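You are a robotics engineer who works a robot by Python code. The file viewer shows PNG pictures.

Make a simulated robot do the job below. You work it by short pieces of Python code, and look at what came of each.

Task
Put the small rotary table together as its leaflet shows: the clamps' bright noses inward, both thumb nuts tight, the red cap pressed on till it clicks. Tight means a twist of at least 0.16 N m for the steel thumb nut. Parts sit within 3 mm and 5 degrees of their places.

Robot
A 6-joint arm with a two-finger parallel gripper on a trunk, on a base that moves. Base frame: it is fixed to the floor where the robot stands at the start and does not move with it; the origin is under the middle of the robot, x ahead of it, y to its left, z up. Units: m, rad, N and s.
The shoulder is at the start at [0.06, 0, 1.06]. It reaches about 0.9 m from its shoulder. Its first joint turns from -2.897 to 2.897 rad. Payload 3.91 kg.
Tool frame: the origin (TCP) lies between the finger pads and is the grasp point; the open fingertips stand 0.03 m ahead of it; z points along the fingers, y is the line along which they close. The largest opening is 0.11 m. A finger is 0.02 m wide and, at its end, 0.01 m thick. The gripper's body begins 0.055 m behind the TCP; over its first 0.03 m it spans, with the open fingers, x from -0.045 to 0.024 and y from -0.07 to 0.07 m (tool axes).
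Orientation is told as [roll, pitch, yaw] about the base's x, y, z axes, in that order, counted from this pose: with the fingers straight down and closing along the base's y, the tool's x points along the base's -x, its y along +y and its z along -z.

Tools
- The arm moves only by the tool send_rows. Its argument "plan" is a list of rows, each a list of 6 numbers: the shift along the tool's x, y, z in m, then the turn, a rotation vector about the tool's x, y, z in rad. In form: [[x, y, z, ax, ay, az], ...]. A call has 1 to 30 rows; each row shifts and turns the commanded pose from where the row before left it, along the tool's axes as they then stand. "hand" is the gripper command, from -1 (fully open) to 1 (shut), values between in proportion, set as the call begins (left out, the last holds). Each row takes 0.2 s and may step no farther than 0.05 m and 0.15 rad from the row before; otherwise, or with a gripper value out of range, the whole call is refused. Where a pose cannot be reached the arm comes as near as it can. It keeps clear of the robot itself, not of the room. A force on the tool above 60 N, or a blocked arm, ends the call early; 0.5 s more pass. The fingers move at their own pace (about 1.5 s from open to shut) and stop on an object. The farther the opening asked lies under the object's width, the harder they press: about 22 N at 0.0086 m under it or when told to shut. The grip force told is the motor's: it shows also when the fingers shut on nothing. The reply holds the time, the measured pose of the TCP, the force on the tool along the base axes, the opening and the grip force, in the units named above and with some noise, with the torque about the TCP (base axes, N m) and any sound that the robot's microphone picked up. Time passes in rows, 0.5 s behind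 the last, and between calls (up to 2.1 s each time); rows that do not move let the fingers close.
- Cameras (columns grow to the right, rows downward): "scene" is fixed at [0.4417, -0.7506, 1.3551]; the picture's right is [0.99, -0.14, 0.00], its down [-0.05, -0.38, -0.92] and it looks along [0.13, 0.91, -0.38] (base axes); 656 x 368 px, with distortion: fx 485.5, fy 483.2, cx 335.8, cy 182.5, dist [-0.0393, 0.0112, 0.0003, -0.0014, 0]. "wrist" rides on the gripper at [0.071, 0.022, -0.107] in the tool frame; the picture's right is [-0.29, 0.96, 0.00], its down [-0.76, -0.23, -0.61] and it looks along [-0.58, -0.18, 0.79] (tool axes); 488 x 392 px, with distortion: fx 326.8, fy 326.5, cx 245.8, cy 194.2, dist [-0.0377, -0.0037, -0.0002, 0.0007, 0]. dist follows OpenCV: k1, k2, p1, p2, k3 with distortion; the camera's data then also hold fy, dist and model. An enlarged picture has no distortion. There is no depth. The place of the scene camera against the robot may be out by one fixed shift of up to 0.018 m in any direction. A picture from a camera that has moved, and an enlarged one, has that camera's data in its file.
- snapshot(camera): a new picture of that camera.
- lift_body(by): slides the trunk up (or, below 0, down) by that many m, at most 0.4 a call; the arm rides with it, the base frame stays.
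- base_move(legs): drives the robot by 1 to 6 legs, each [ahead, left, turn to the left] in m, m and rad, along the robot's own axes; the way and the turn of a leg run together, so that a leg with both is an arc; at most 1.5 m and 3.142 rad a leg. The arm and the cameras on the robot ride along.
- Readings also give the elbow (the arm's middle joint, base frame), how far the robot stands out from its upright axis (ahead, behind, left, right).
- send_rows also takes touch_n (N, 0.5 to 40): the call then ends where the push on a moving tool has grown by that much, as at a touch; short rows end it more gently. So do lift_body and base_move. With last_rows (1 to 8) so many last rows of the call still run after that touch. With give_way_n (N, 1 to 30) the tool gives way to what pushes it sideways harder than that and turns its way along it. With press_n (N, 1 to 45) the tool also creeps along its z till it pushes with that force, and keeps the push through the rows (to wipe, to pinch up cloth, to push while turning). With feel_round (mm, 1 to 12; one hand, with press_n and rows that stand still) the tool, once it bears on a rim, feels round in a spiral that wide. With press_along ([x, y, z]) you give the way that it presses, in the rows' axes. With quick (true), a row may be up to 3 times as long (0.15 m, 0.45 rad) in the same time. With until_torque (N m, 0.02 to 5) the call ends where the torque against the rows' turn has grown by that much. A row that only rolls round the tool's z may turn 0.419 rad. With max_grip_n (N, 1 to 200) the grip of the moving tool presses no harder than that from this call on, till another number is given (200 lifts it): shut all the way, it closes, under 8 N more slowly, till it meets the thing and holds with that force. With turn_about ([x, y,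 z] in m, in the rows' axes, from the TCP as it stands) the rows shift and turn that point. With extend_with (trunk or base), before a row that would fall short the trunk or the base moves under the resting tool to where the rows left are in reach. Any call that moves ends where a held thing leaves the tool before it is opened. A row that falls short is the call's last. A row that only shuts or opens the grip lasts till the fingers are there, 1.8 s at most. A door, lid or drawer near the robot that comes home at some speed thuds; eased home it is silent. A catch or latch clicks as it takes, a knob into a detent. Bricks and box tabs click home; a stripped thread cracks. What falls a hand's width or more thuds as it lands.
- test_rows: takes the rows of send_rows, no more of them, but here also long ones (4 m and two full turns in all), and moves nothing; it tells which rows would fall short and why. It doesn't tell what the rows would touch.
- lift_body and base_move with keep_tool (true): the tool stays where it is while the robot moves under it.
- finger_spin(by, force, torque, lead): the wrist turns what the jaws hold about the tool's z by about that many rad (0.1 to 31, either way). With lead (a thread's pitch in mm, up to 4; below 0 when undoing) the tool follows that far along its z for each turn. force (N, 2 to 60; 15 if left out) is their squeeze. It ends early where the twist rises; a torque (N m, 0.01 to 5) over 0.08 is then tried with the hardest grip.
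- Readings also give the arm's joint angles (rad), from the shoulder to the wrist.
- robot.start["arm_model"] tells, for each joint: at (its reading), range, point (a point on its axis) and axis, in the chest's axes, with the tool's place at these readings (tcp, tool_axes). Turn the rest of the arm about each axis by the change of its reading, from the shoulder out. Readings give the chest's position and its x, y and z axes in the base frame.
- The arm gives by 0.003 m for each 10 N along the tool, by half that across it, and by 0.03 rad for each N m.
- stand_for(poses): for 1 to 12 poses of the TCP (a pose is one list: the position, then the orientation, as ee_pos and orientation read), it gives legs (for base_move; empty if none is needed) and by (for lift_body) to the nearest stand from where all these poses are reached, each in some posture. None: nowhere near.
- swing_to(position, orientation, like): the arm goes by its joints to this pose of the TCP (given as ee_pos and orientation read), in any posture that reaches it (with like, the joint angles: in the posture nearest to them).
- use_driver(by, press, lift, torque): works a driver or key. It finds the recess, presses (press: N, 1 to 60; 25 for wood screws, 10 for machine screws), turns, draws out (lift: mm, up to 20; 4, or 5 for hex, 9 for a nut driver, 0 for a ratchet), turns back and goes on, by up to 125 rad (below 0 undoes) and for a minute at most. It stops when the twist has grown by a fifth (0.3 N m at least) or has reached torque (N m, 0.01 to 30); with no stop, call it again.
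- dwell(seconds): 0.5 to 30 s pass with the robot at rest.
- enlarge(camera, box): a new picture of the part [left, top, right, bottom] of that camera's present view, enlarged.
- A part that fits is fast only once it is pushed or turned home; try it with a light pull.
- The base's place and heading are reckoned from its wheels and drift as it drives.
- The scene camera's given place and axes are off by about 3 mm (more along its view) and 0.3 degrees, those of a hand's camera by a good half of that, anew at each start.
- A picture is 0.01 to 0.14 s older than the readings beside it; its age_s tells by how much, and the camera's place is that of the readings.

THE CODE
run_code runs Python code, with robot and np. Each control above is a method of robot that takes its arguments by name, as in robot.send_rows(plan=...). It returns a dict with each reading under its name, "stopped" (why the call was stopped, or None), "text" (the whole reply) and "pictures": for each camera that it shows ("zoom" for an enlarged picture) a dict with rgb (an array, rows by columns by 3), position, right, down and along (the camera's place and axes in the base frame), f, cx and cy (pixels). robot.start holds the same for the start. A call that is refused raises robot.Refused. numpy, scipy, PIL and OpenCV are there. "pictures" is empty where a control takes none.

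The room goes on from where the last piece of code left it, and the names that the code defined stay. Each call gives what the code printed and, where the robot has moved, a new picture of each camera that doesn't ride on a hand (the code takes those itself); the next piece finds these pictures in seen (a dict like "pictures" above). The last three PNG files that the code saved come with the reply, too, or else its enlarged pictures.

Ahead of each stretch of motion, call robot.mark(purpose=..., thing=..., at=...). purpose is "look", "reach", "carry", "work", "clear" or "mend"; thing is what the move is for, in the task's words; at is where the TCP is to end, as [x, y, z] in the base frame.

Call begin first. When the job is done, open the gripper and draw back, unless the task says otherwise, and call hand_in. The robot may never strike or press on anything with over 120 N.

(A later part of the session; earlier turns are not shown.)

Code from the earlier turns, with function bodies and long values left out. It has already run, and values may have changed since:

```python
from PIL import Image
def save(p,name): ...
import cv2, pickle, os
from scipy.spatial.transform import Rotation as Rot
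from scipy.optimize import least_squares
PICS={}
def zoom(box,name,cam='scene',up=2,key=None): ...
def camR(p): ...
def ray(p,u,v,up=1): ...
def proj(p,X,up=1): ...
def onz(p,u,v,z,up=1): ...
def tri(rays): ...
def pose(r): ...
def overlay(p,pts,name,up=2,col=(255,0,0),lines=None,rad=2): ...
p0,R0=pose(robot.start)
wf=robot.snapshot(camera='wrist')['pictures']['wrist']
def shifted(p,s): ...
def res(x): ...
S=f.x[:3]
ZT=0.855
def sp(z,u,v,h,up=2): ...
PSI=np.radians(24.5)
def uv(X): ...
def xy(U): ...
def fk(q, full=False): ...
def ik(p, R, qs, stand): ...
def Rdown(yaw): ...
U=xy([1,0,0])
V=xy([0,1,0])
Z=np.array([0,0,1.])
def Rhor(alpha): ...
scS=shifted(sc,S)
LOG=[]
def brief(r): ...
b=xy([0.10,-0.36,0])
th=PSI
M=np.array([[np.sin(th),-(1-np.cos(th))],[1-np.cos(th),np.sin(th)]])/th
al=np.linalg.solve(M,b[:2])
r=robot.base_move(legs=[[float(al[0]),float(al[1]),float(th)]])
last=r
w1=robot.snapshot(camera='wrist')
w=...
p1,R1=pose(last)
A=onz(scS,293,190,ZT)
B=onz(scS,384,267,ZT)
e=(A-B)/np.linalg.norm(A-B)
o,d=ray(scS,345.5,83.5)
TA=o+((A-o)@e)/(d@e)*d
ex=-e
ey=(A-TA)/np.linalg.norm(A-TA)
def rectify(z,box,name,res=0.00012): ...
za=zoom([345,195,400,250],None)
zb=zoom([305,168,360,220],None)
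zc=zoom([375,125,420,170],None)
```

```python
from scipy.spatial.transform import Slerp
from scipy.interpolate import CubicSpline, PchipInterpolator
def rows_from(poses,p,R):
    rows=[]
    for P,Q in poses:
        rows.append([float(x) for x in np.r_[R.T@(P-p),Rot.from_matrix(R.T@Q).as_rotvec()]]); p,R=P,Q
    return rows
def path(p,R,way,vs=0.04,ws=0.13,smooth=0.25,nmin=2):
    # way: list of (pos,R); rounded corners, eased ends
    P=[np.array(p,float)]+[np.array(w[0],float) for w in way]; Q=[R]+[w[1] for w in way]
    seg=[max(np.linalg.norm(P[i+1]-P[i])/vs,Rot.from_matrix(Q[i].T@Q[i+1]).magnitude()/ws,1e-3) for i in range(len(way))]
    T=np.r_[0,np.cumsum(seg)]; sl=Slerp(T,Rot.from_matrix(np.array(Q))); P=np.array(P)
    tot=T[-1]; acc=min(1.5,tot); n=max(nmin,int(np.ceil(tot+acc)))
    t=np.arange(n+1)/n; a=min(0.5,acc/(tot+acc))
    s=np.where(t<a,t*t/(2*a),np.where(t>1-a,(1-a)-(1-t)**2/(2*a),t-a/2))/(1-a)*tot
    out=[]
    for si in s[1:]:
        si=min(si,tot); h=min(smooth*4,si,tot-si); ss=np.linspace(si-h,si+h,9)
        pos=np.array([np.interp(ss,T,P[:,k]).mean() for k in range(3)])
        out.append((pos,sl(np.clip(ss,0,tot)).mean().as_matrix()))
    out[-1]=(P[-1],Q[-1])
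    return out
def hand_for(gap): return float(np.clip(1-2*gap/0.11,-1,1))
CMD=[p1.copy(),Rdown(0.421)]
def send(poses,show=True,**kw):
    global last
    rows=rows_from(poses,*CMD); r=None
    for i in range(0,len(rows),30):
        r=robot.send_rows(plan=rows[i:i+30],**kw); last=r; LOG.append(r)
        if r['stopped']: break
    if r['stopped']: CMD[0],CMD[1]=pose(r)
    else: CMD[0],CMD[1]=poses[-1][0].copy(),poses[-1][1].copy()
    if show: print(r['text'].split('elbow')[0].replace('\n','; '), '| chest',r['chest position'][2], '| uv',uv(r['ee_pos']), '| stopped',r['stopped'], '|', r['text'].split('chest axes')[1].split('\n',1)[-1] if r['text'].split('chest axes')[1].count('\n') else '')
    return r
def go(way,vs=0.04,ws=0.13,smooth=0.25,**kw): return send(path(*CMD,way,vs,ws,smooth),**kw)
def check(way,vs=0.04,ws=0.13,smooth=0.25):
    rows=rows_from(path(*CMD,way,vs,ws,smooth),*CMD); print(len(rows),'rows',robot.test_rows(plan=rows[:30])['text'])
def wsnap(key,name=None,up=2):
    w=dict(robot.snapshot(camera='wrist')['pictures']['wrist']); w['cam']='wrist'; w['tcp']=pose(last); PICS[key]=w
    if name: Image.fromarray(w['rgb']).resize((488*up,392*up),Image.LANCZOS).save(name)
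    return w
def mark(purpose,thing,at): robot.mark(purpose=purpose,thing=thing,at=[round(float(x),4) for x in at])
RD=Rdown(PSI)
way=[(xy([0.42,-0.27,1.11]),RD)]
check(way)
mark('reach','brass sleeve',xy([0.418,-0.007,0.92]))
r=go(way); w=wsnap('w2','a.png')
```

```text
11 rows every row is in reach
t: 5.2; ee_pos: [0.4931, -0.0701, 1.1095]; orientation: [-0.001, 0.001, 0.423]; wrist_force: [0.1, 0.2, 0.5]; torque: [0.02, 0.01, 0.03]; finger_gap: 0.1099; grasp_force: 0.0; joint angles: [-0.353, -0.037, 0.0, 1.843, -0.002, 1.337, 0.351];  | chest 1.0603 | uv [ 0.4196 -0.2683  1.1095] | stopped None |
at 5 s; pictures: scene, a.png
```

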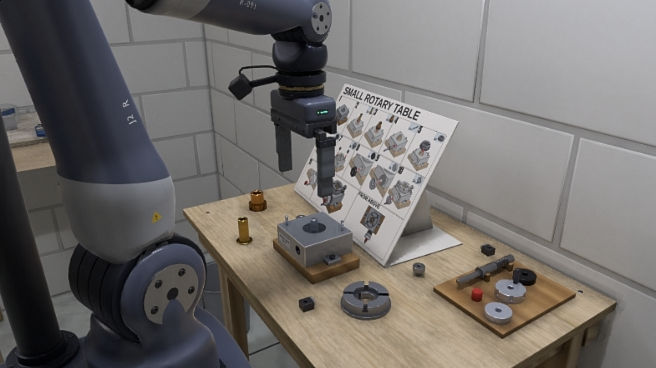

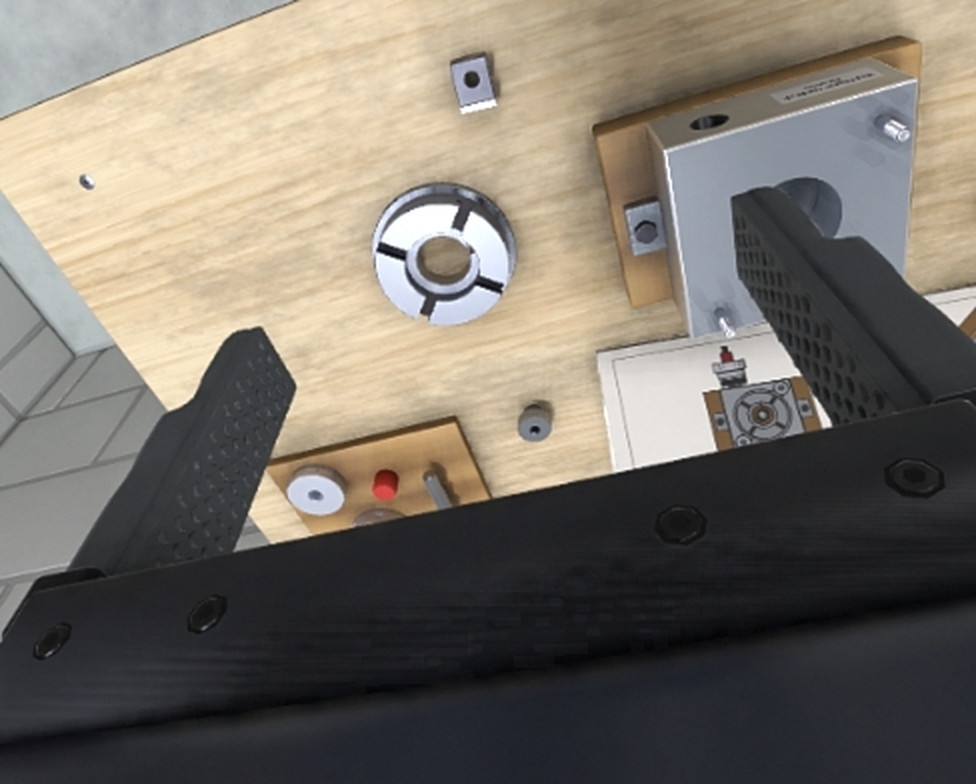

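```python
def zoom_at(X,half,name=None,cam='wrist',key=None,full=None,up=2):
    if full is None: full=robot.snapshot(camera=cam)['pictures'][cam]
    ff=shifted(full,S) if cam=='scene' else full
    u,v=proj(ff,X)[0]; d=(np.array(X)-ff['position'])@ff['along']; h=half*full['f']/d
    H,W=full['rgb'].shape[:2]; hw=h*W/H
    box=[max(0,u-hw),max(0,v-h),min(W,u+hw),min(H,v+h)]
    z=zoom(box,name,cam,up=up,key=key); z['tcp']=pose(last); return z
a=zoom([290,10,470,175],'a.png','wrist',key='w2h')
b=zoom([175,85,270,170],'b.png','wrist',key='w2t')
c=zoom([200,15,275,70],None,'wrist',key='w2c')
d=zoom([125,190,290,270],'c.png','wrist',key='w2tray')
zoom([290,30,380,100],None,'wrist',key='w2h1'); zoom([410,10,480,90],None,'wrist',key='w2h2'); zoom([300,100,390,180],None,'wrist',key='w2h3'); zoom([235,185,310,235],None,'wrist',key='w2n')
zoom([215,20,355,205],None,key='s_grip2'); zoom([265,140,345,205],None,key='s_fing2')
p2,R2=pose(last); print(R2.T@(w['position']-p2), camR(w)@R2)
print(RD.T@(w['position']-CMD[0]), camR(w)@RD)
```

```text
[ 0.0724  0.0203 -0.107 ] [[-0.2902  0.957   0.002 ]
 [-0.7591 -0.229  -0.6094]
 [-0.5827 -0.1784  0.7929]]
[ 0.0726  0.0224 -0.1066] [[-0.2946  0.9556  0.0032]
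 [-0.7586 -0.2319 -0.6089]
 [-0.5811 -0.1818  0.7933]]
at 5 s; pictures: a.png, b.png, c.png
```

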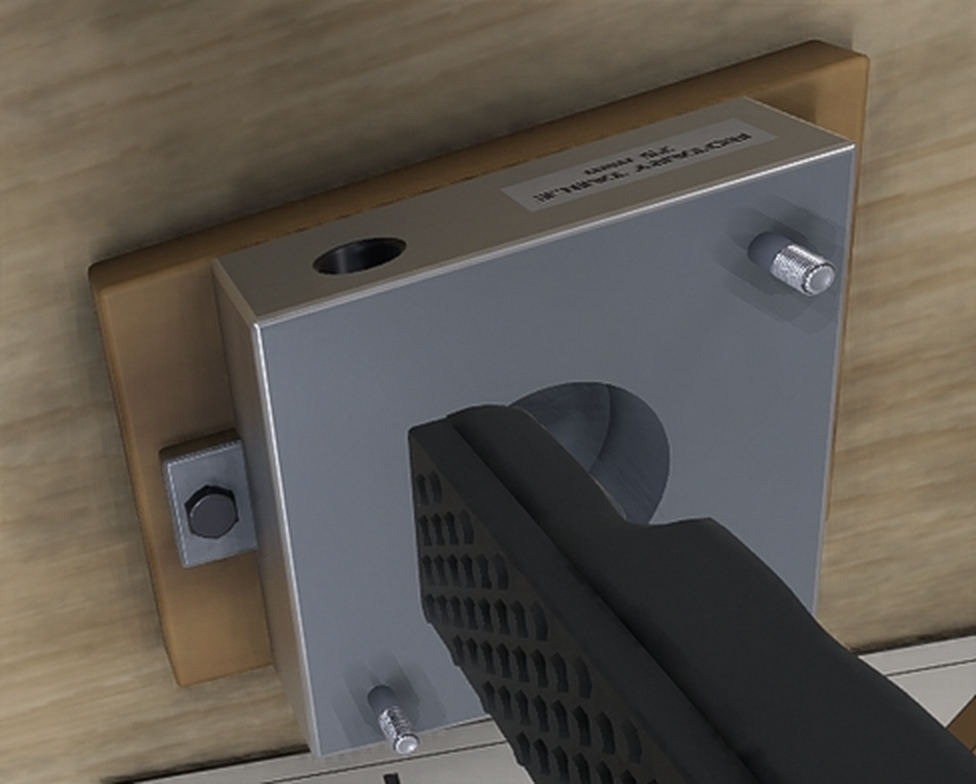

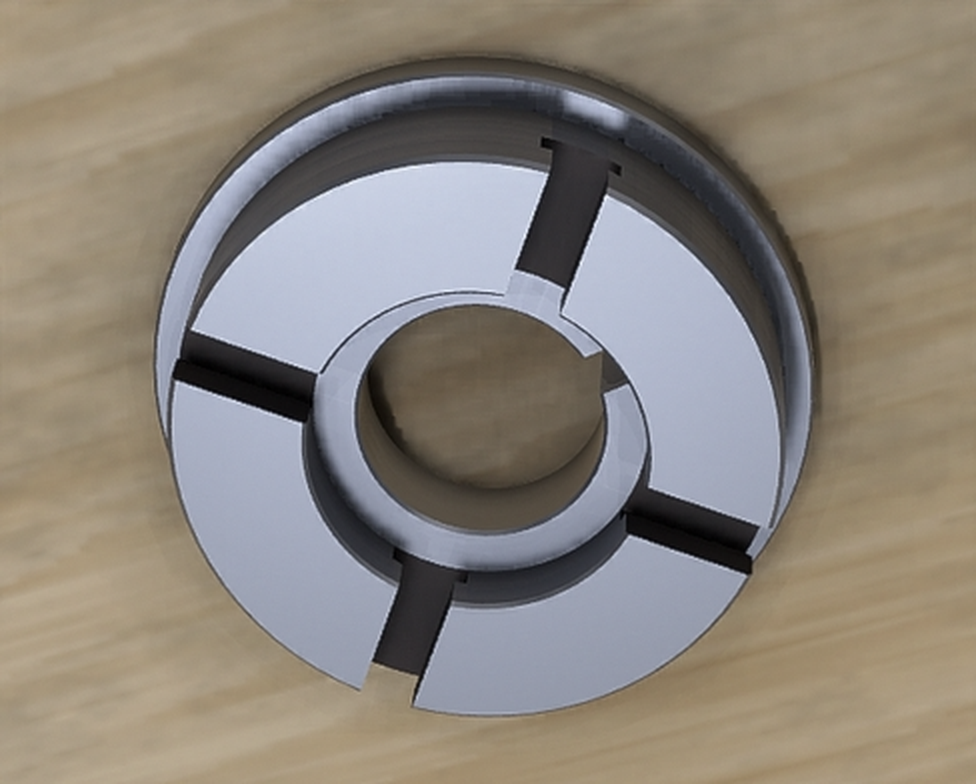

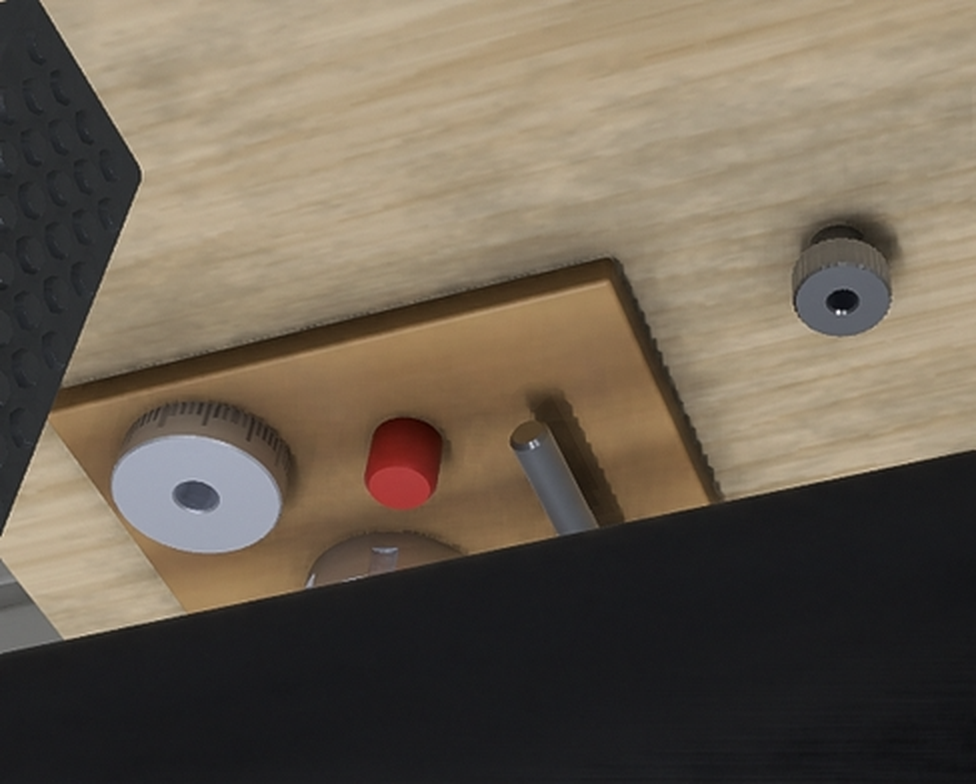

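```python
r=go([(xy([0.425,-0.10,1.055]),RD)]); w=wsnap('w3','a.png')
a=zoom_at(xy([0.511,-0.142,0.915]),0.075,'b.png',key='w3h',full=w)
b=zoom_at(xy([0.418,-0.007,0.885]),0.035,'c.png',key='w3s',full=w)
zoom_at(xy([0.511,-0.142,0.93]),0.03,None,key='w3p',full=w)
zoom_at(xy([0.474,-0.105,0.93]),0.03,None,key='w3s1',full=w)
zoom_at(xy([0.548,-0.18,0.93]),0.03,None,key='w3s2',full=w)
zoom_at(xy([0.46,-0.172,0.91]),0.03,None,key='w3hole',full=w)
zoom_at(xy([0.505,-0.325,0.87]),0.05,None,key='w3t',full=w)
zoom_at(xy([0.417,-0.277,0.87]),0.03,None,key='w3c',full=w)
zoom_at(CMD[0]+[0,0,-0.01],0.05,None,cam='scene',key='s_fing3')
p3,R3=pose(last); print(R3.T@(w['position']-p3), camR(w)@R3)
print(RD.T@(w['position']-CMD[0]), camR(w)@RD)
```

```text
t: 7.4; ee_pos: [0.4273, 0.0836, 1.0538]; orientation: [-0.004, 0.0, 0.429]; wrist_force: [0.3, -0.7, -0.5]; torque: [0.02, 0.01, 0.0]; finger_gap: 0.1099; grasp_force: 0.2; joint angles: [-0.785, 0.288, 0.0, 1.681, -0.002, 1.176, 0.778];  | chest 1.0599 | uv [ 0.4235 -0.1011  1.0538] | stopped None | 
[ 0.0706  0.0225 -0.1087] [[-0.2899  0.9571  0.0019]
 [-0.7617 -0.2295 -0.606 ]
 [-0.5795 -0.1771  0.7955]]
[ 0.0721  0.0217 -0.1074] [[-0.2886  0.9574  0.0057]
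 [-0.762  -0.226  -0.6069]
 [-0.5798 -0.1795  0.7948]]
at 7 s; pictures: scene, a.png, b.png, c.png
```

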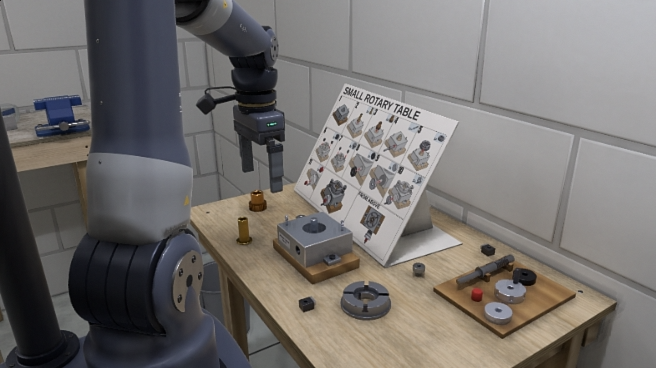

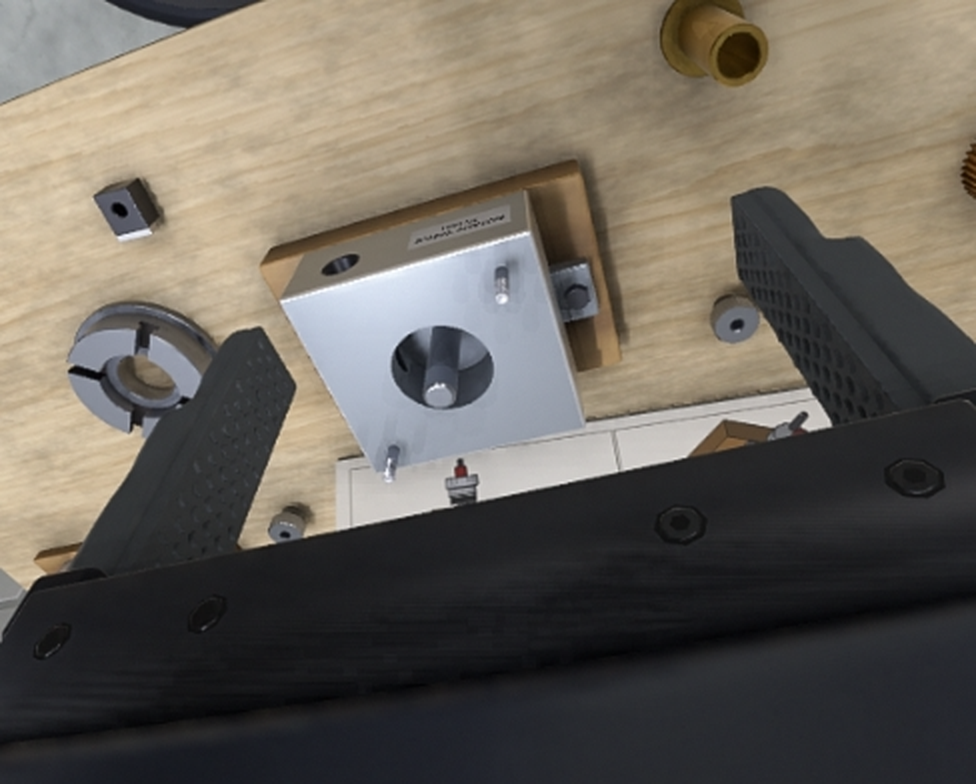

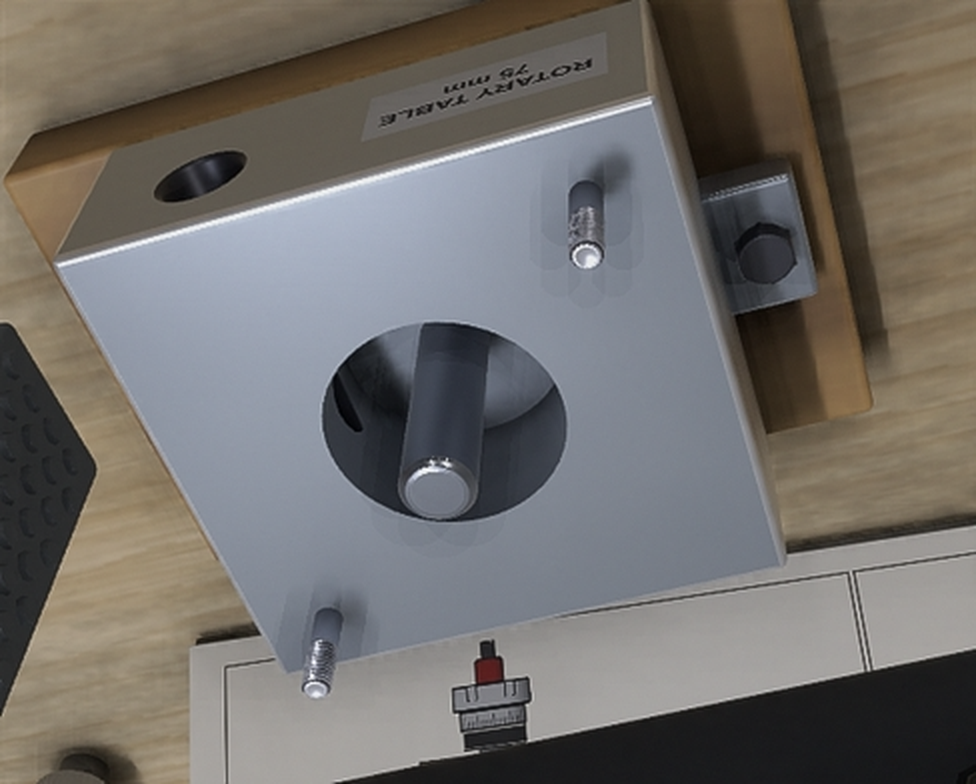

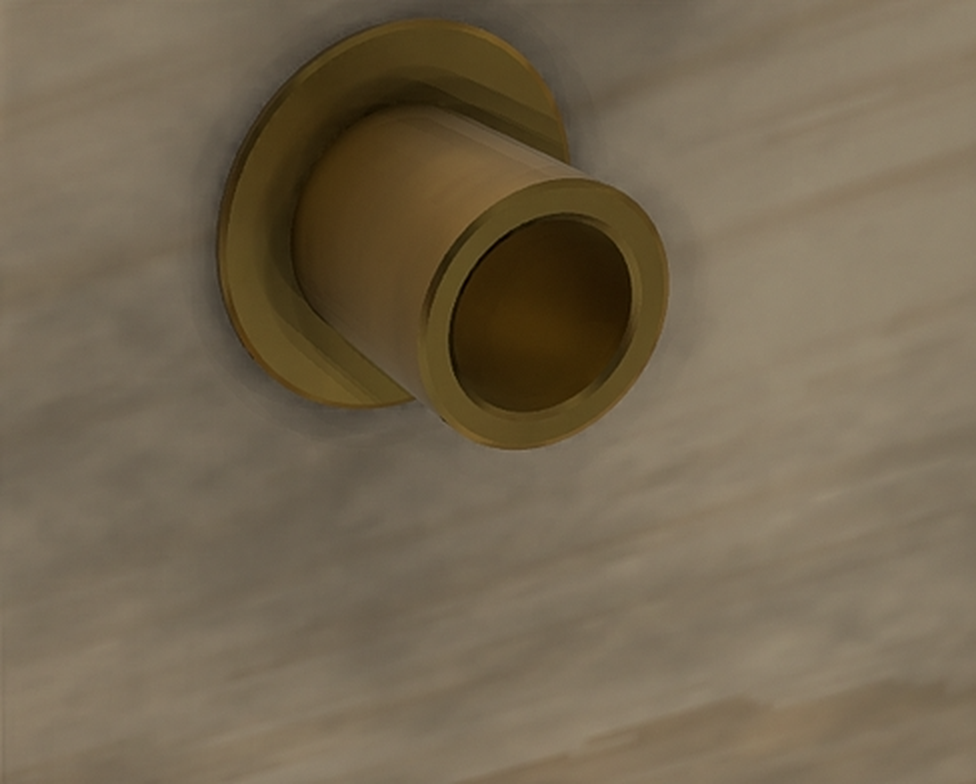

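```python
fa=zoom([90,150,165,225],'a.png','wrist',key='wfL')
fb=zoom([345,80,430,160],'b.png','wrist',key='wfR')
zoom_at(xy([0.54,0.0,0.88]),0.03,None,key='w3n2',full=w)
Image.fromarray(PICS['s_fing2']['rgb']).resize((1312,746),Image.LANCZOS).save('c.png')
```

```text
at 7 s; pictures: a.png, b.png, c.png
```

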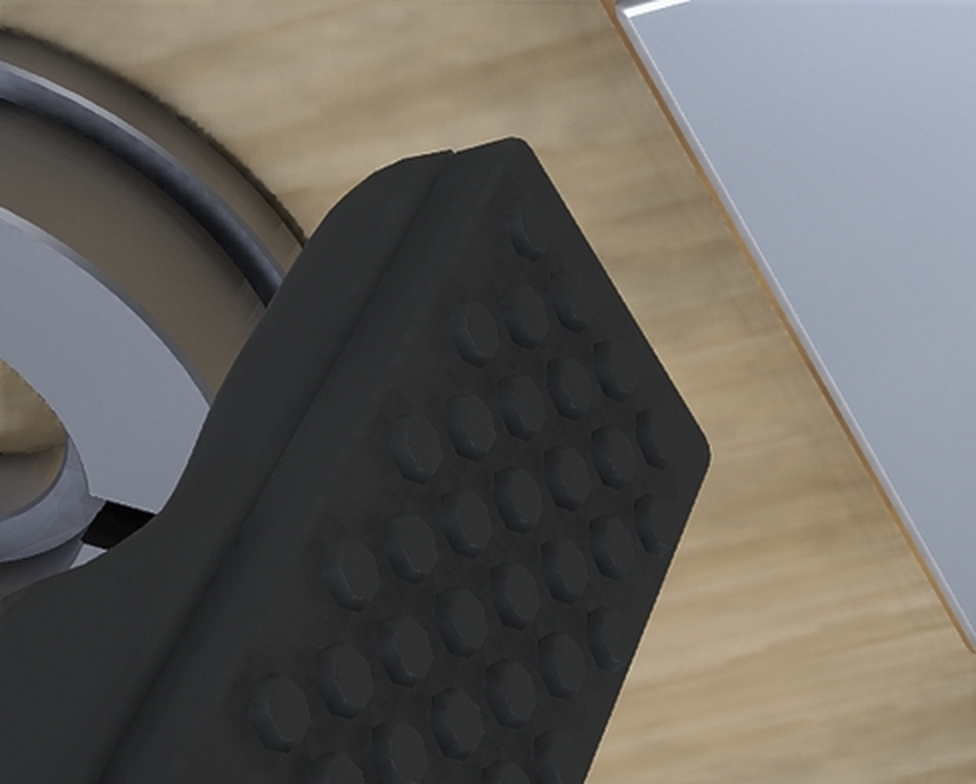

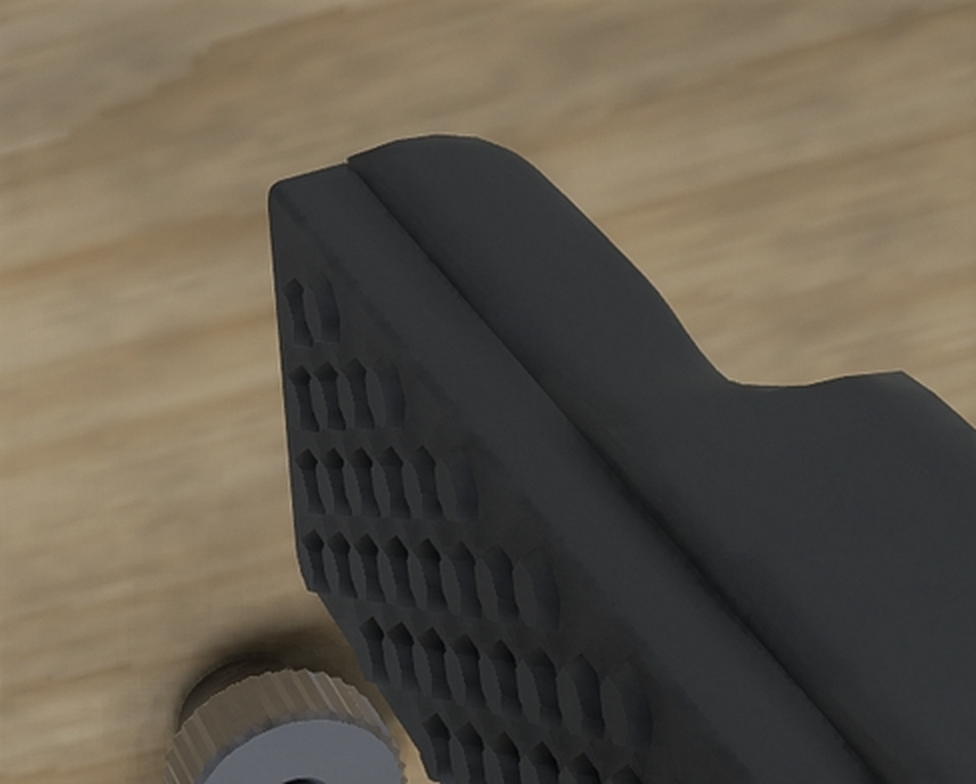

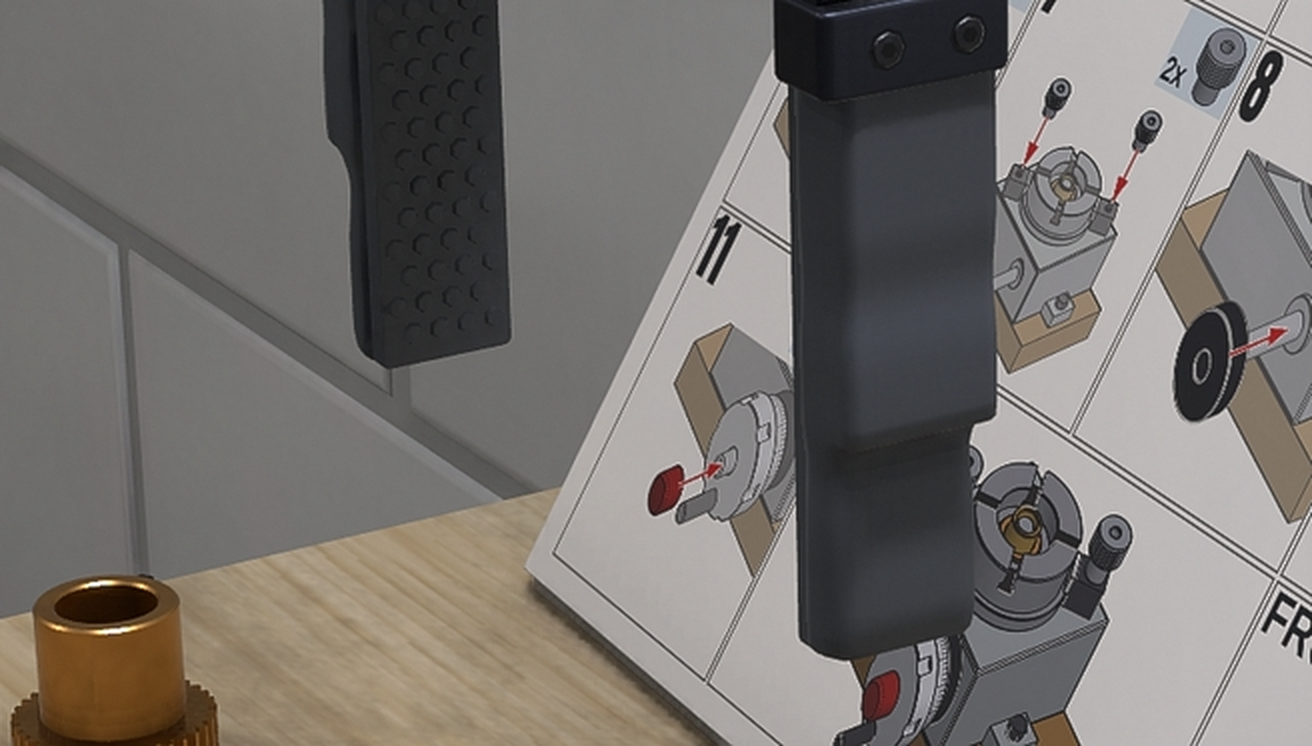

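```python
PICS['w1']['tcp']=(p1,R1); PICS['w1']['cam']='wrist'
MS=[(p0,R0,wf),(p1,R1,PICS['w1']),(p2,R2,PICS['w2']),(p3,R3,PICS['w3'])]
def nominal():
    global TM,RM
    TM=np.mean([R.T@(w['position']-p) for p,R,w in MS],0); RM=Rot.from_matrix(np.array([camR(w)@R for p,R,w in MS])).mean().as_matrix()
nominal(); print(TM,RM)
def tcp_of(w):
    R=camR(w).T@RM; return np.array(w['position'])-R@TM,R
OBS=[]
def obs(key,sig=1.5,**pts):
    for n,q in pts.items(): OBS.append((key,n,np.array(q,float),sig))
obs('z2',hole=(468,419),boltR=(788,473),stud1=(364,97),stud2=(877,145),post=(618,124))
obs('z2',3,topFR=(531,392),topFL=(277,181),topBL=(694,61),topBR=(975,255),botFR=(537,586))
obs('z1',sleeve=(429,385),stud1=(930,349),post=(1243,381))
obs('z7',2.5,stud1=(196,381),post=(877,455))
obs('z6',nut1=(285,408),shaftend=(744,601),cap=(980,705))
obs('z5',cap=(372,256),dial=(633,491),wheel=(778,218),ring=(956,53),shaftend=(133,146))
obs('z4',crank=(963,355),ring=(1052,423),wheel=(873,589))
obs('w1a',nut1=(878,694))
obs('w1b',dial=(373,293),wheel=(490,461),ring=(552,601),crank=(546,570))
obs('w2h',stud1=(820,278),stud2=(406,743),boltR=(211,511),hole=(360,257))
obs('w2h',3,topFR=(257,324),topFL=(854,146),botFR=(215,259))
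obs('w2tray',dial=(196,495),cap=(402,487),nut1=(842,301),shaftend=(528,434))
obs('w3h',stud1=(587,255),stud2=(317,689),post=(438,494),hole=(201,176))
obs('w3h',3,topFR=(56,264),topFL=(652,97),topBL=(786,565),topBR=(289,672))
obs('w3s',2,sleeve=(545,315))
# finger corner observations: (picture, picture that gives the tool pose, sx, sy, gap, uv, sigma)
FOB=[('wfL','w3',1,-1,.1099,(521,135),3),('wfL','w3',-1,-1,.1099,(713,452),3),('wfR','w3',1,1,.1099,(267,185),3),('wfR','w3',-1,1,.1099,(299,580),4),
     ('s_fing2','w2',1,1,.1099,(386,369),3),('s_fing2','w2',-1,1,.1099,(511,341),3),('s_fing1','w1',1,1,.1099,(122,353),3),('s_fing1','w1',-1,1,.1099,(233,327),3),('s_fing1','w1',1,-1,.1099,(898,655),4)]
CAL={'scene':np.r_[S,0,0,0],'wrist':np.zeros(6),'views':{}}
def isw(p): return p['rgb'].shape[1]==488
def vkey(p): return tuple(np.round(p['position'],4))
def corr(p,cal=None):
    cal=cal or CAL; q=dict(p); Rc=camR(p); pos=np.array(p['position'],float)
    if isw(p):
        x=cal['wrist']; Rt=Rc.T@RM; pos=pos+Rt@x[:3]; Rc=Rot.from_rotvec(x[3:]).as_matrix()@Rc
        v=cal['views'].get(vkey(p))
        if v is not None:
            Rv=Rot.from_rotvec(v[3:]).as_matrix(); pos=pos+v[:3]; Rc=Rc@Rv.T
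    else:
        x=cal['scene']; pos=pos+x[:3]; Rc=Rot.from_rotvec(x[3:]).as_matrix()@Rc
    q['position']=pos; q['right'],q['down'],q['along']=Rc; return q
PT={}
def bundle(sv=(0.0002,0.0005),verbose=True):
    global CAL,PT,FING
    names=sorted({o[1] for o in OBS if sum(1 for k in {vkey(PICS[p[0]]) for p in OBS if p[1]==o[1]})>1})
    ob=[o for o in OBS if o[1] in names]
    views=sorted({vkey(PICS[o[0]]) for o in ob if isw(PICS[o[0]])})
    X0=[tri([ray(corr(PICS[o[0]]),*o[2],up=2) for o in ob if o[1]==n])[0] for n in names]
    nv=len(views)
    def unpack(x):
        cal={'scene':x[:6],'wrist':x[6:12],'views':{v:x[15+6*i:21+6*i] for i,v in enumerate(views)}}
        return cal,x[12:15],x[15+6*nv:].reshape(-1,3)
    def f(x):
        cal,fg,X=unpack(x); out=[]; cc={}
        for k,n,q,s in ob:
            if k not in cc: cc[k]=corr(PICS[k],cal)
            out+=list((proj(cc[k],X[names.index(n)],2)[0]-q)/s)
        for k,kw,sx,sy,g,q,s in FOB:
            p,R=tcp_of(PICS[kw]); c=corr(PICS[k],{'scene':cal['scene'],'wrist':cal['wrist'],'views':{}})
            out+=list((proj(c,p+R@np.array([sx*fg[0],sy*(g/2+fg[1]),fg[2]]),2)[0]-q)/s)
        out+=list(cal['scene'][:3]/0.012)+list(cal['scene'][3:]/0.008)+list(cal['wrist'][:3]/0.002)+list(cal['wrist'][3:]/0.004)
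        out+=list((fg-[.01,0,.03])/[.001,.0007,.003])
        for v in cal['views'].values(): out+=list(v[:3]/sv[0])+list(v[3:]/sv[1])
        return np.array(out)
    x0=np.r_[CAL['scene'],CAL['wrist'],.01,0,.03,np.zeros(6*nv),np.ravel(X0)]
    s=least_squares(f,x0,x_scale=1e-3,loss='soft_l1',f_scale=2)
    CAL,FING,X=unpack(s.x); PT=dict(zip(names,X))
    if verbose:
        print('cost',s.cost,'n',len(s.fun)-len(x0),'scene',CAL['scene'],'wrist',CAL['wrist'],'fing',FING)
        for v,x in CAL['views'].items(): print(' view',np.array(v),x*1000)
        rr=s.fun[:2*len(ob)].reshape(-1,2)
        print('big',[(o[0],o[1],np.round(e*o[3],1).tolist()) for o,e in zip(ob,rr) if np.abs(e).max()>2])
        print('fing res',np.round(s.fun[2*len(ob):2*len(ob)+2*len(FOB)],1))
    return s
s=bundle((0.00003,0.0001)); s=bundle((0.0007,0.002))
for n,X in PT.items(): print(n,uv(X))
```

```text
[ 0.0713  0.0217 -0.1077] [[-0.2895  0.9572  0.0016]
 [-0.7602 -0.2289 -0.6081]
 [-0.5816 -0.1773  0.7939]]
cost 28.546026903929796 n 66 scene [-0.0013  0.0098 -0.0018 -0.006  -0.0081 -0.0025] wrist [ 0.0023  0.0006  0.0009 -0.001  -0.0001  0.    ] fing [0.0098 0.0009 0.0279]
 view [0.3536 0.0751 1.1624] [-0.0001 -0.008  -0.0043 -0.0191  0.009  -0.0195]
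 view [ 0.4188 -0.0812  1.2166] [ 0.0017  0.012   0.0077  0.0475 -0.0196  0.0198]
 view [ 0.5501 -0.4     1.3447] [-0.0008 -0.0029 -0.0024 -0.0229  0.0092 -0.0042]
big [('z1', 'sleeve', [-3.2, 0.7]), ('w2h', 'boltR', [-0.0, 3.2])]
fing res [-0.3 -0.2  0.4  0.8 -0.   0.4 -0.3 -2.7  0.3 -0.5  0.8 -0.3 -0.1 -0.1  0.2 -0.4 -0.8  0.7]
cost 18.947620462612072 n 66 scene [-0.0001  0.0112 -0.0012 -0.0055 -0.0069 -0.0042] wrist [ 0.0016  0.0003  0.0012 -0.0021 -0.0009  0.0008] fing [0.0098 0.0005 0.0271]
 view [0.3536 0.0751 1.1624] [ 0.5614 -0.3604 -0.6289 -0.6244 -0.133  -0.8474]
 view [ 0.4188 -0.0812  1.2166] [-0.0158  0.3209  0.3255  0.8482  0.0766  0.408 ]
 view [ 0.5501 -0.4     1.3447] [-0.0591  0.1877 -0.0317  0.7299  0.1703  0.0706]
big []
fing res [-0.4 -0.4  0.3  0.8  0.2  0.7 -0.1 -2.2  0.1  0.   0.5  0.2  0.3 -0.   0.5 -0.4 -1.2  0.3]
boltR [ 0.5037 -0.2126  0.8983]
botFR [ 0.4536 -0.2012  0.884 ]
cap [ 0.6531 -0.4223  0.8881]
crank [ 0.7225 -0.4435  0.9174]
dial [ 0.6439 -0.4739  0.8856]
hole [ 0.4527 -0.1775  0.9097]
nut1 [ 0.6313 -0.305   0.8824]
post [ 0.5045 -0.1486  0.9477]
ring [ 0.7657 -0.4307  0.8844]
shaftend [ 0.6448 -0.3864  0.8882]
sleeve [ 0.4169 -0.0105  0.9132]
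stud1 [ 0.4664 -0.1106  0.9483]
stud2 [ 0.5422 -0.1866  0.9485]
topBL [ 0.555  -0.0954  0.9274]
topBR [ 0.5558 -0.2015  0.9264]
topFL [ 0.4535 -0.0958  0.9265]
topFR [ 0.4536 -0.2015  0.927 ]
wheel [ 0.7047 -0.4475  0.8888]
at 7 s; pictures: none, as the robot has not moved
```

```python
s=bundle((0.0001,0.0003),verbose=False); ZT=0.861
def now(key=None,name=None):
    w=wsnap(key or 'tmp',name); p,R=tcp_of(w); MS.append((*pose(last),w))
    print('tcp uv',uv(p),'cmd err mm',(uv(p)-uv(CMD[0]))*1000,'rot err mrad',Rot.from_matrix(R@CMD[1].T).as_rotvec()*1000)
    return w,p,R
def S_(): return CAL['scene'][:3]
def zoom_at(X,half,name=None,cam='wrist',key=None,full=None,up=2):
    if full is None: full=robot.snapshot(camera=cam)['pictures'][cam]
    ff=corr(full); u,v=proj(ff,X)[0]; d=(np.array(X)-ff['position'])@ff['along']; h=half*full['f']/d
    H,W=full['rgb'].shape[:2]; hw=h*W/H
    box=[max(0,u-hw),max(0,v-h),min(W,u+hw),min(H,v+h)]
    if box[2]-box[0]<8 or box[3]-box[1]<8: print('out of view',key); return None
    z=zoom(box,name,cam,up=up,key=key); return z
SL=PT['sleeve'].copy(); print(uv(SL),uv(PT['post']))
r=go([(xy([0.419,-0.03,0.99]),RD),(SL+[0,0,0.047],RD)],hand=hand_for(0.04))
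w,p,R=now('w4','a.png')
zoom_at(SL,0.025,'b.png',key='w4s',full=w)
zoom_at(xy([0.505,0.12,0.88]),0.04,None,key='w4g',full=w)
zoom_at(SL+[0,0,0.01],0.04,'c.png',cam='scene',key='s4');
```

```text
[ 0.4169 -0.009   0.9117] [ 0.5047 -0.1482  0.9469]
t: 8.8; ee_pos: [0.3822, 0.1651, 0.957]; orientation: [-0.002, -0.001, 0.429]; wrist_force: [0.8, -0.4, 0.2]; torque: [0.0, 0.03, -0.04]; finger_gap: 0.0397; grasp_force: 0.0; joint angles: [-0.948, 0.588, 0.0, 1.588, -0.002, 0.965, 0.941];  | chest 1.0599 | uv [ 0.4163 -0.0083  0.957 ] | stopped None | 
tcp uv [ 0.4164 -0.0097  0.9573] cmd err mm [-0.5645 -0.7309 -1.3094] rot err mrad [-0.9685 -1.5318  0.6917]
at 9 s; pictures: scene, a.png, b.png, c.png
```

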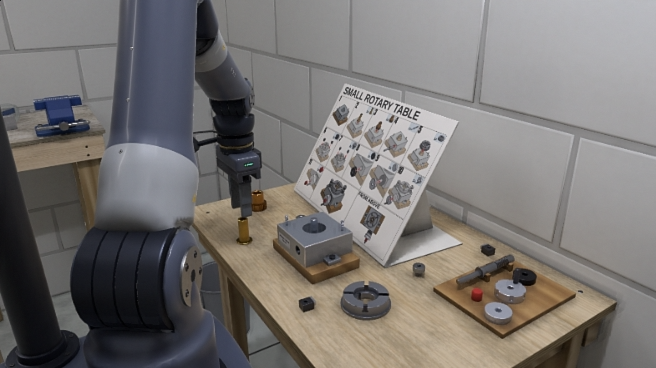

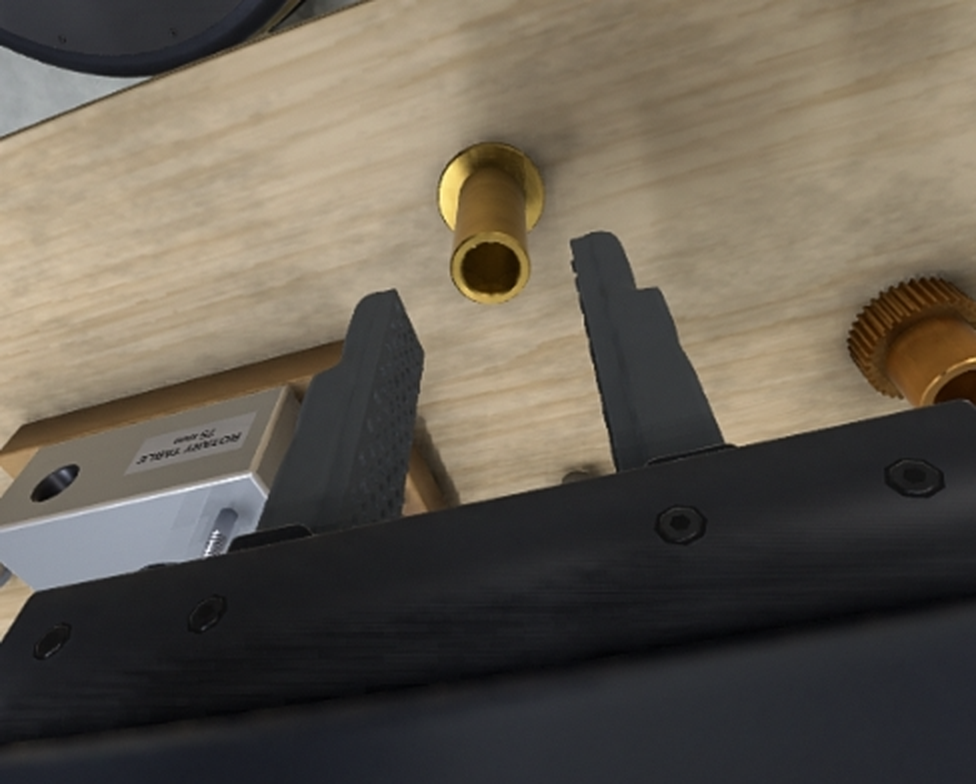

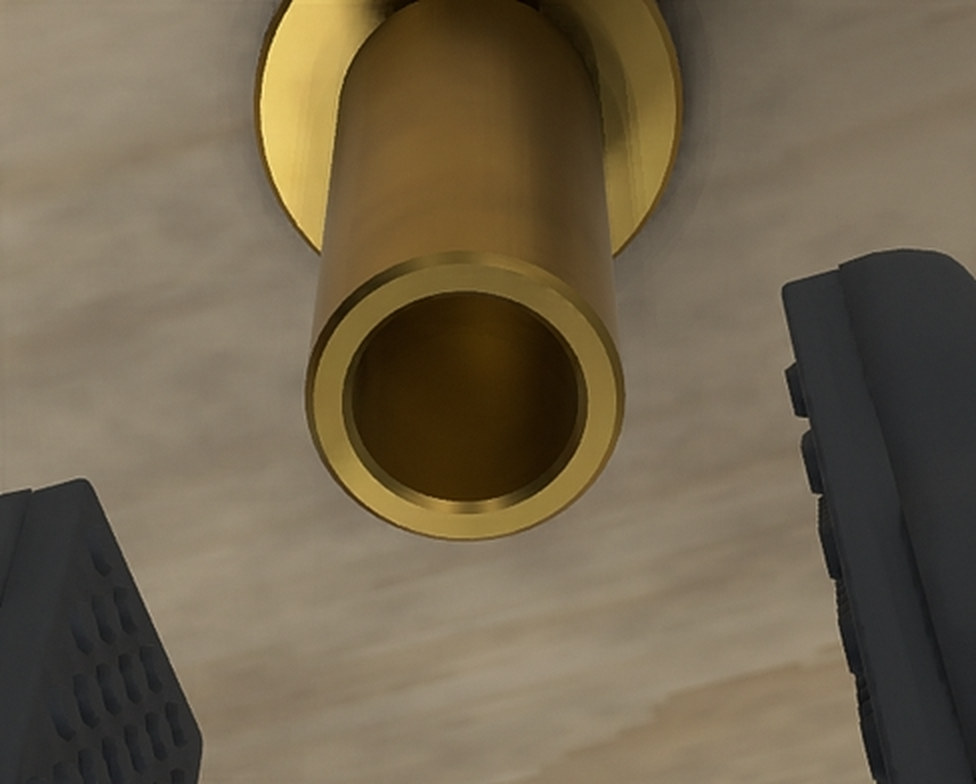

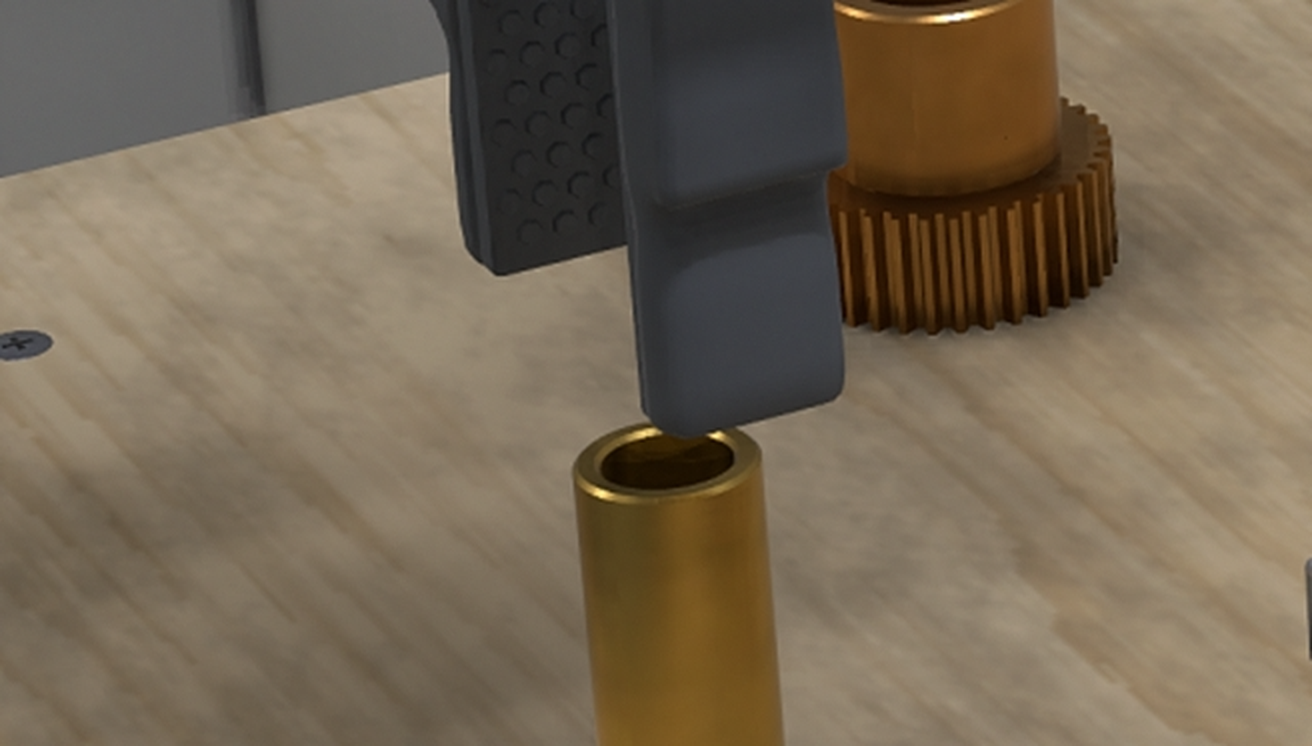

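```python
from scipy.ndimage import map_coordinates, gaussian_filter
def basis(n):
    n=np.array(n,float); n/=np.linalg.norm(n); a=U if abs(n@U)<0.8 else V; a=a-n*(a@n); a/=np.linalg.norm(a); return a,np.cross(n,a),n
def circ(c,r,n=Z,a0=0,a1=360,N=90):
    a,b,_=basis(n); t=np.radians(np.linspace(a0,a1,N)); return np.array(c)+r*(np.outer(np.cos(t),a)+np.outer(np.sin(t),b))
def fitc(key,c,r,n=Z,search=0.0008,arcs=((0,360),),pol=0,fixr=False,it=3,quiet=False):
    p=corr(PICS[key]) if isinstance(key,str) else key
    im=gaussian_filter(p['rgb'].astype(float)**0.7,(0.7,0.7,0)); a,b,n=basis(n); c=np.array(c,float); H,W=im.shape[:2]
    t=np.radians(np.concatenate([np.arange(x,y,3.) for x,y in arcs])); D=np.outer(np.cos(t),a)+np.outer(np.sin(t),b)
    for k in range(it):
        ds=np.linspace(-search,search,61); X=c+D[:,None,:]*(r+ds)[None,:,None]
        q=proj(p,X.reshape(-1,3)).reshape(len(t),len(ds),2)
        ok=(q[...,0]>1).all(1)&(q[...,0]<W-2).all(1)&(q[...,1]>1).all(1)&(q[...,1]<H-2).all(1)
        v=np.stack([map_coordinates(im[...,ch],[q[...,1],q[...,0]],order=3,mode='nearest') for ch in range(3)],-1)
        g=np.gradient(v,axis=1); gm=np.linalg.norm(g,axis=2) if pol==0 else pol*g.sum(2)
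        j=gm[:,2:-2].argmax(1)+2; rr=r+ds[j]; ok&=(j>2)&(j<58)
        P=np.stack([np.cos(t)*rr,np.sin(t)*rr],1)[ok]
        fun=lambda x:np.r_[np.linalg.norm(P-x[:2],axis=1)-(r if fixr else x[2]),1e-3*(x[2]-r)]
        s=least_squares(fun,[0,0,r],loss='cauchy',f_scale=0.00008); c=c+s.x[0]*a+s.x[1]*b
        if not fixr: r=s.x[2]
        search=max(search*0.6,0.0003)
    inl=(np.abs(s.fun[:-1])<0.00015).sum()/len(t)
    if not quiet: print(key if isinstance(key,str) else '', 'c',uv(c)*1000,'r %.2f'%(r*1000),'inl %.2f'%inl)
    return c,r
def addobs(key,name,X,sig=1.0):
    global OBS
    OBS=[o for o in OBS if not(o[0]==key and o[1]==name)]; OBS.append((key,name,proj(corr(PICS[key]),X,2)[0],sig))
def show(key,lines,name,pts=None): overlay(corr(PICS[key]),pts,name,lines=lines)
obs('w4s',3,sleeve=(465.5,401))
FOB+=[('w4s','w4',1,-1,.0397,(88,477),3),('w4s','w4',-1,-1,.0397,(203,744),3),('w4s','w4',1,1,.0397,(781,285),3),('s4','w4',1,1,.0397,(495,277),3)]
bundle((0.0001,0.0003),False); SL=PT['sleeve']
c,r_=fitc('w4s',SL,0.0074,search=0.0004,pol=1); addobs('w4s','sleeve',c,1.5)
c,r_=fitc('w3s',SL,0.0074,search=0.0004,pol=1); addobs('w3s','sleeve',c,1.5)
s=bundle((0.0001,0.0003)); SL=PT['sleeve']; print(uv(SL),uv(PT['post']))
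HT=np.mean([PT[k][2] for k in('topFR','topFL','topBL','topBR')]); C=PT['post'].copy(); C[2]=HT
for k in('w3h','w3p','z2'): fitc(k,C,0.0215,search=0.0015)
show('w3p',[circ(C+[0,0,-d],0.0215) for d in(0,0.026,0.03,0.034)]+[circ(PT['post'],0.005),circ(PT['post']-[0,0,.0012],0.0062)],'a.png')
show('w4s',[circ(SL,0.0074),circ(SL-[0,0,.0005],0.0095),circ([SL[0],SL[1],ZT+.002],0.016)],'b.png')
```

```text
w4s c [416.1117 -10.2455 913.2903] r 7.41 inl 0.78
w3s c [416.2417 -10.1619 913.2903] r 7.46 inl 0.74
cost 30.542350734750976 n 76 scene [-0.0007  0.0103 -0.0016 -0.006  -0.0072 -0.0051] wrist [ 0.002   0.0003  0.001  -0.0027 -0.0012  0.0004] fing [0.0098 0.0008 0.0278]
 view [0.3089 0.154  1.0649] [-0.0046  0.0611  0.0015  0.08    0.0053  0.0404]
 view [0.3536 0.0751 1.1624] [ 0.0485 -0.1983 -0.0393 -0.3651 -0.0588 -0.1762]
 view [ 0.4188 -0.0812  1.2166] [-0.0119  0.1266  0.0598  0.4179 -0.0157  0.1268]
 view [ 0.5501 -0.4     1.3447] [-0.006  -0.0095 -0.0122 -0.0701  0.0454 -0.0118]
big [('z1', 'sleeve', [-3.0, -0.4])]
fing res [-0.3 -0.4  0.4  0.9  0.2  0.4 -0.1 -2.5  0.5  0.6  1.   0.7 -0.1 -0.1  0.2 -0.5 -0.9  0.2 -0.5 -0.2  0.3 -0.2 -0.2  0.2  0.3 -1.2]
[ 0.4162 -0.0102  0.9132] [ 0.5043 -0.1483  0.9472]
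w3h c [ 504.9573 -148.728   926.2851] r 22.68 inl 0.97
w3p c [ 505.0128 -148.6637  926.2851] r 22.70 inl 0.99
z2 c [ 505.1599 -146.5724  926.2851] r 22.53 inl 0.88
at 9 s; pictures: a.png, b.png
```

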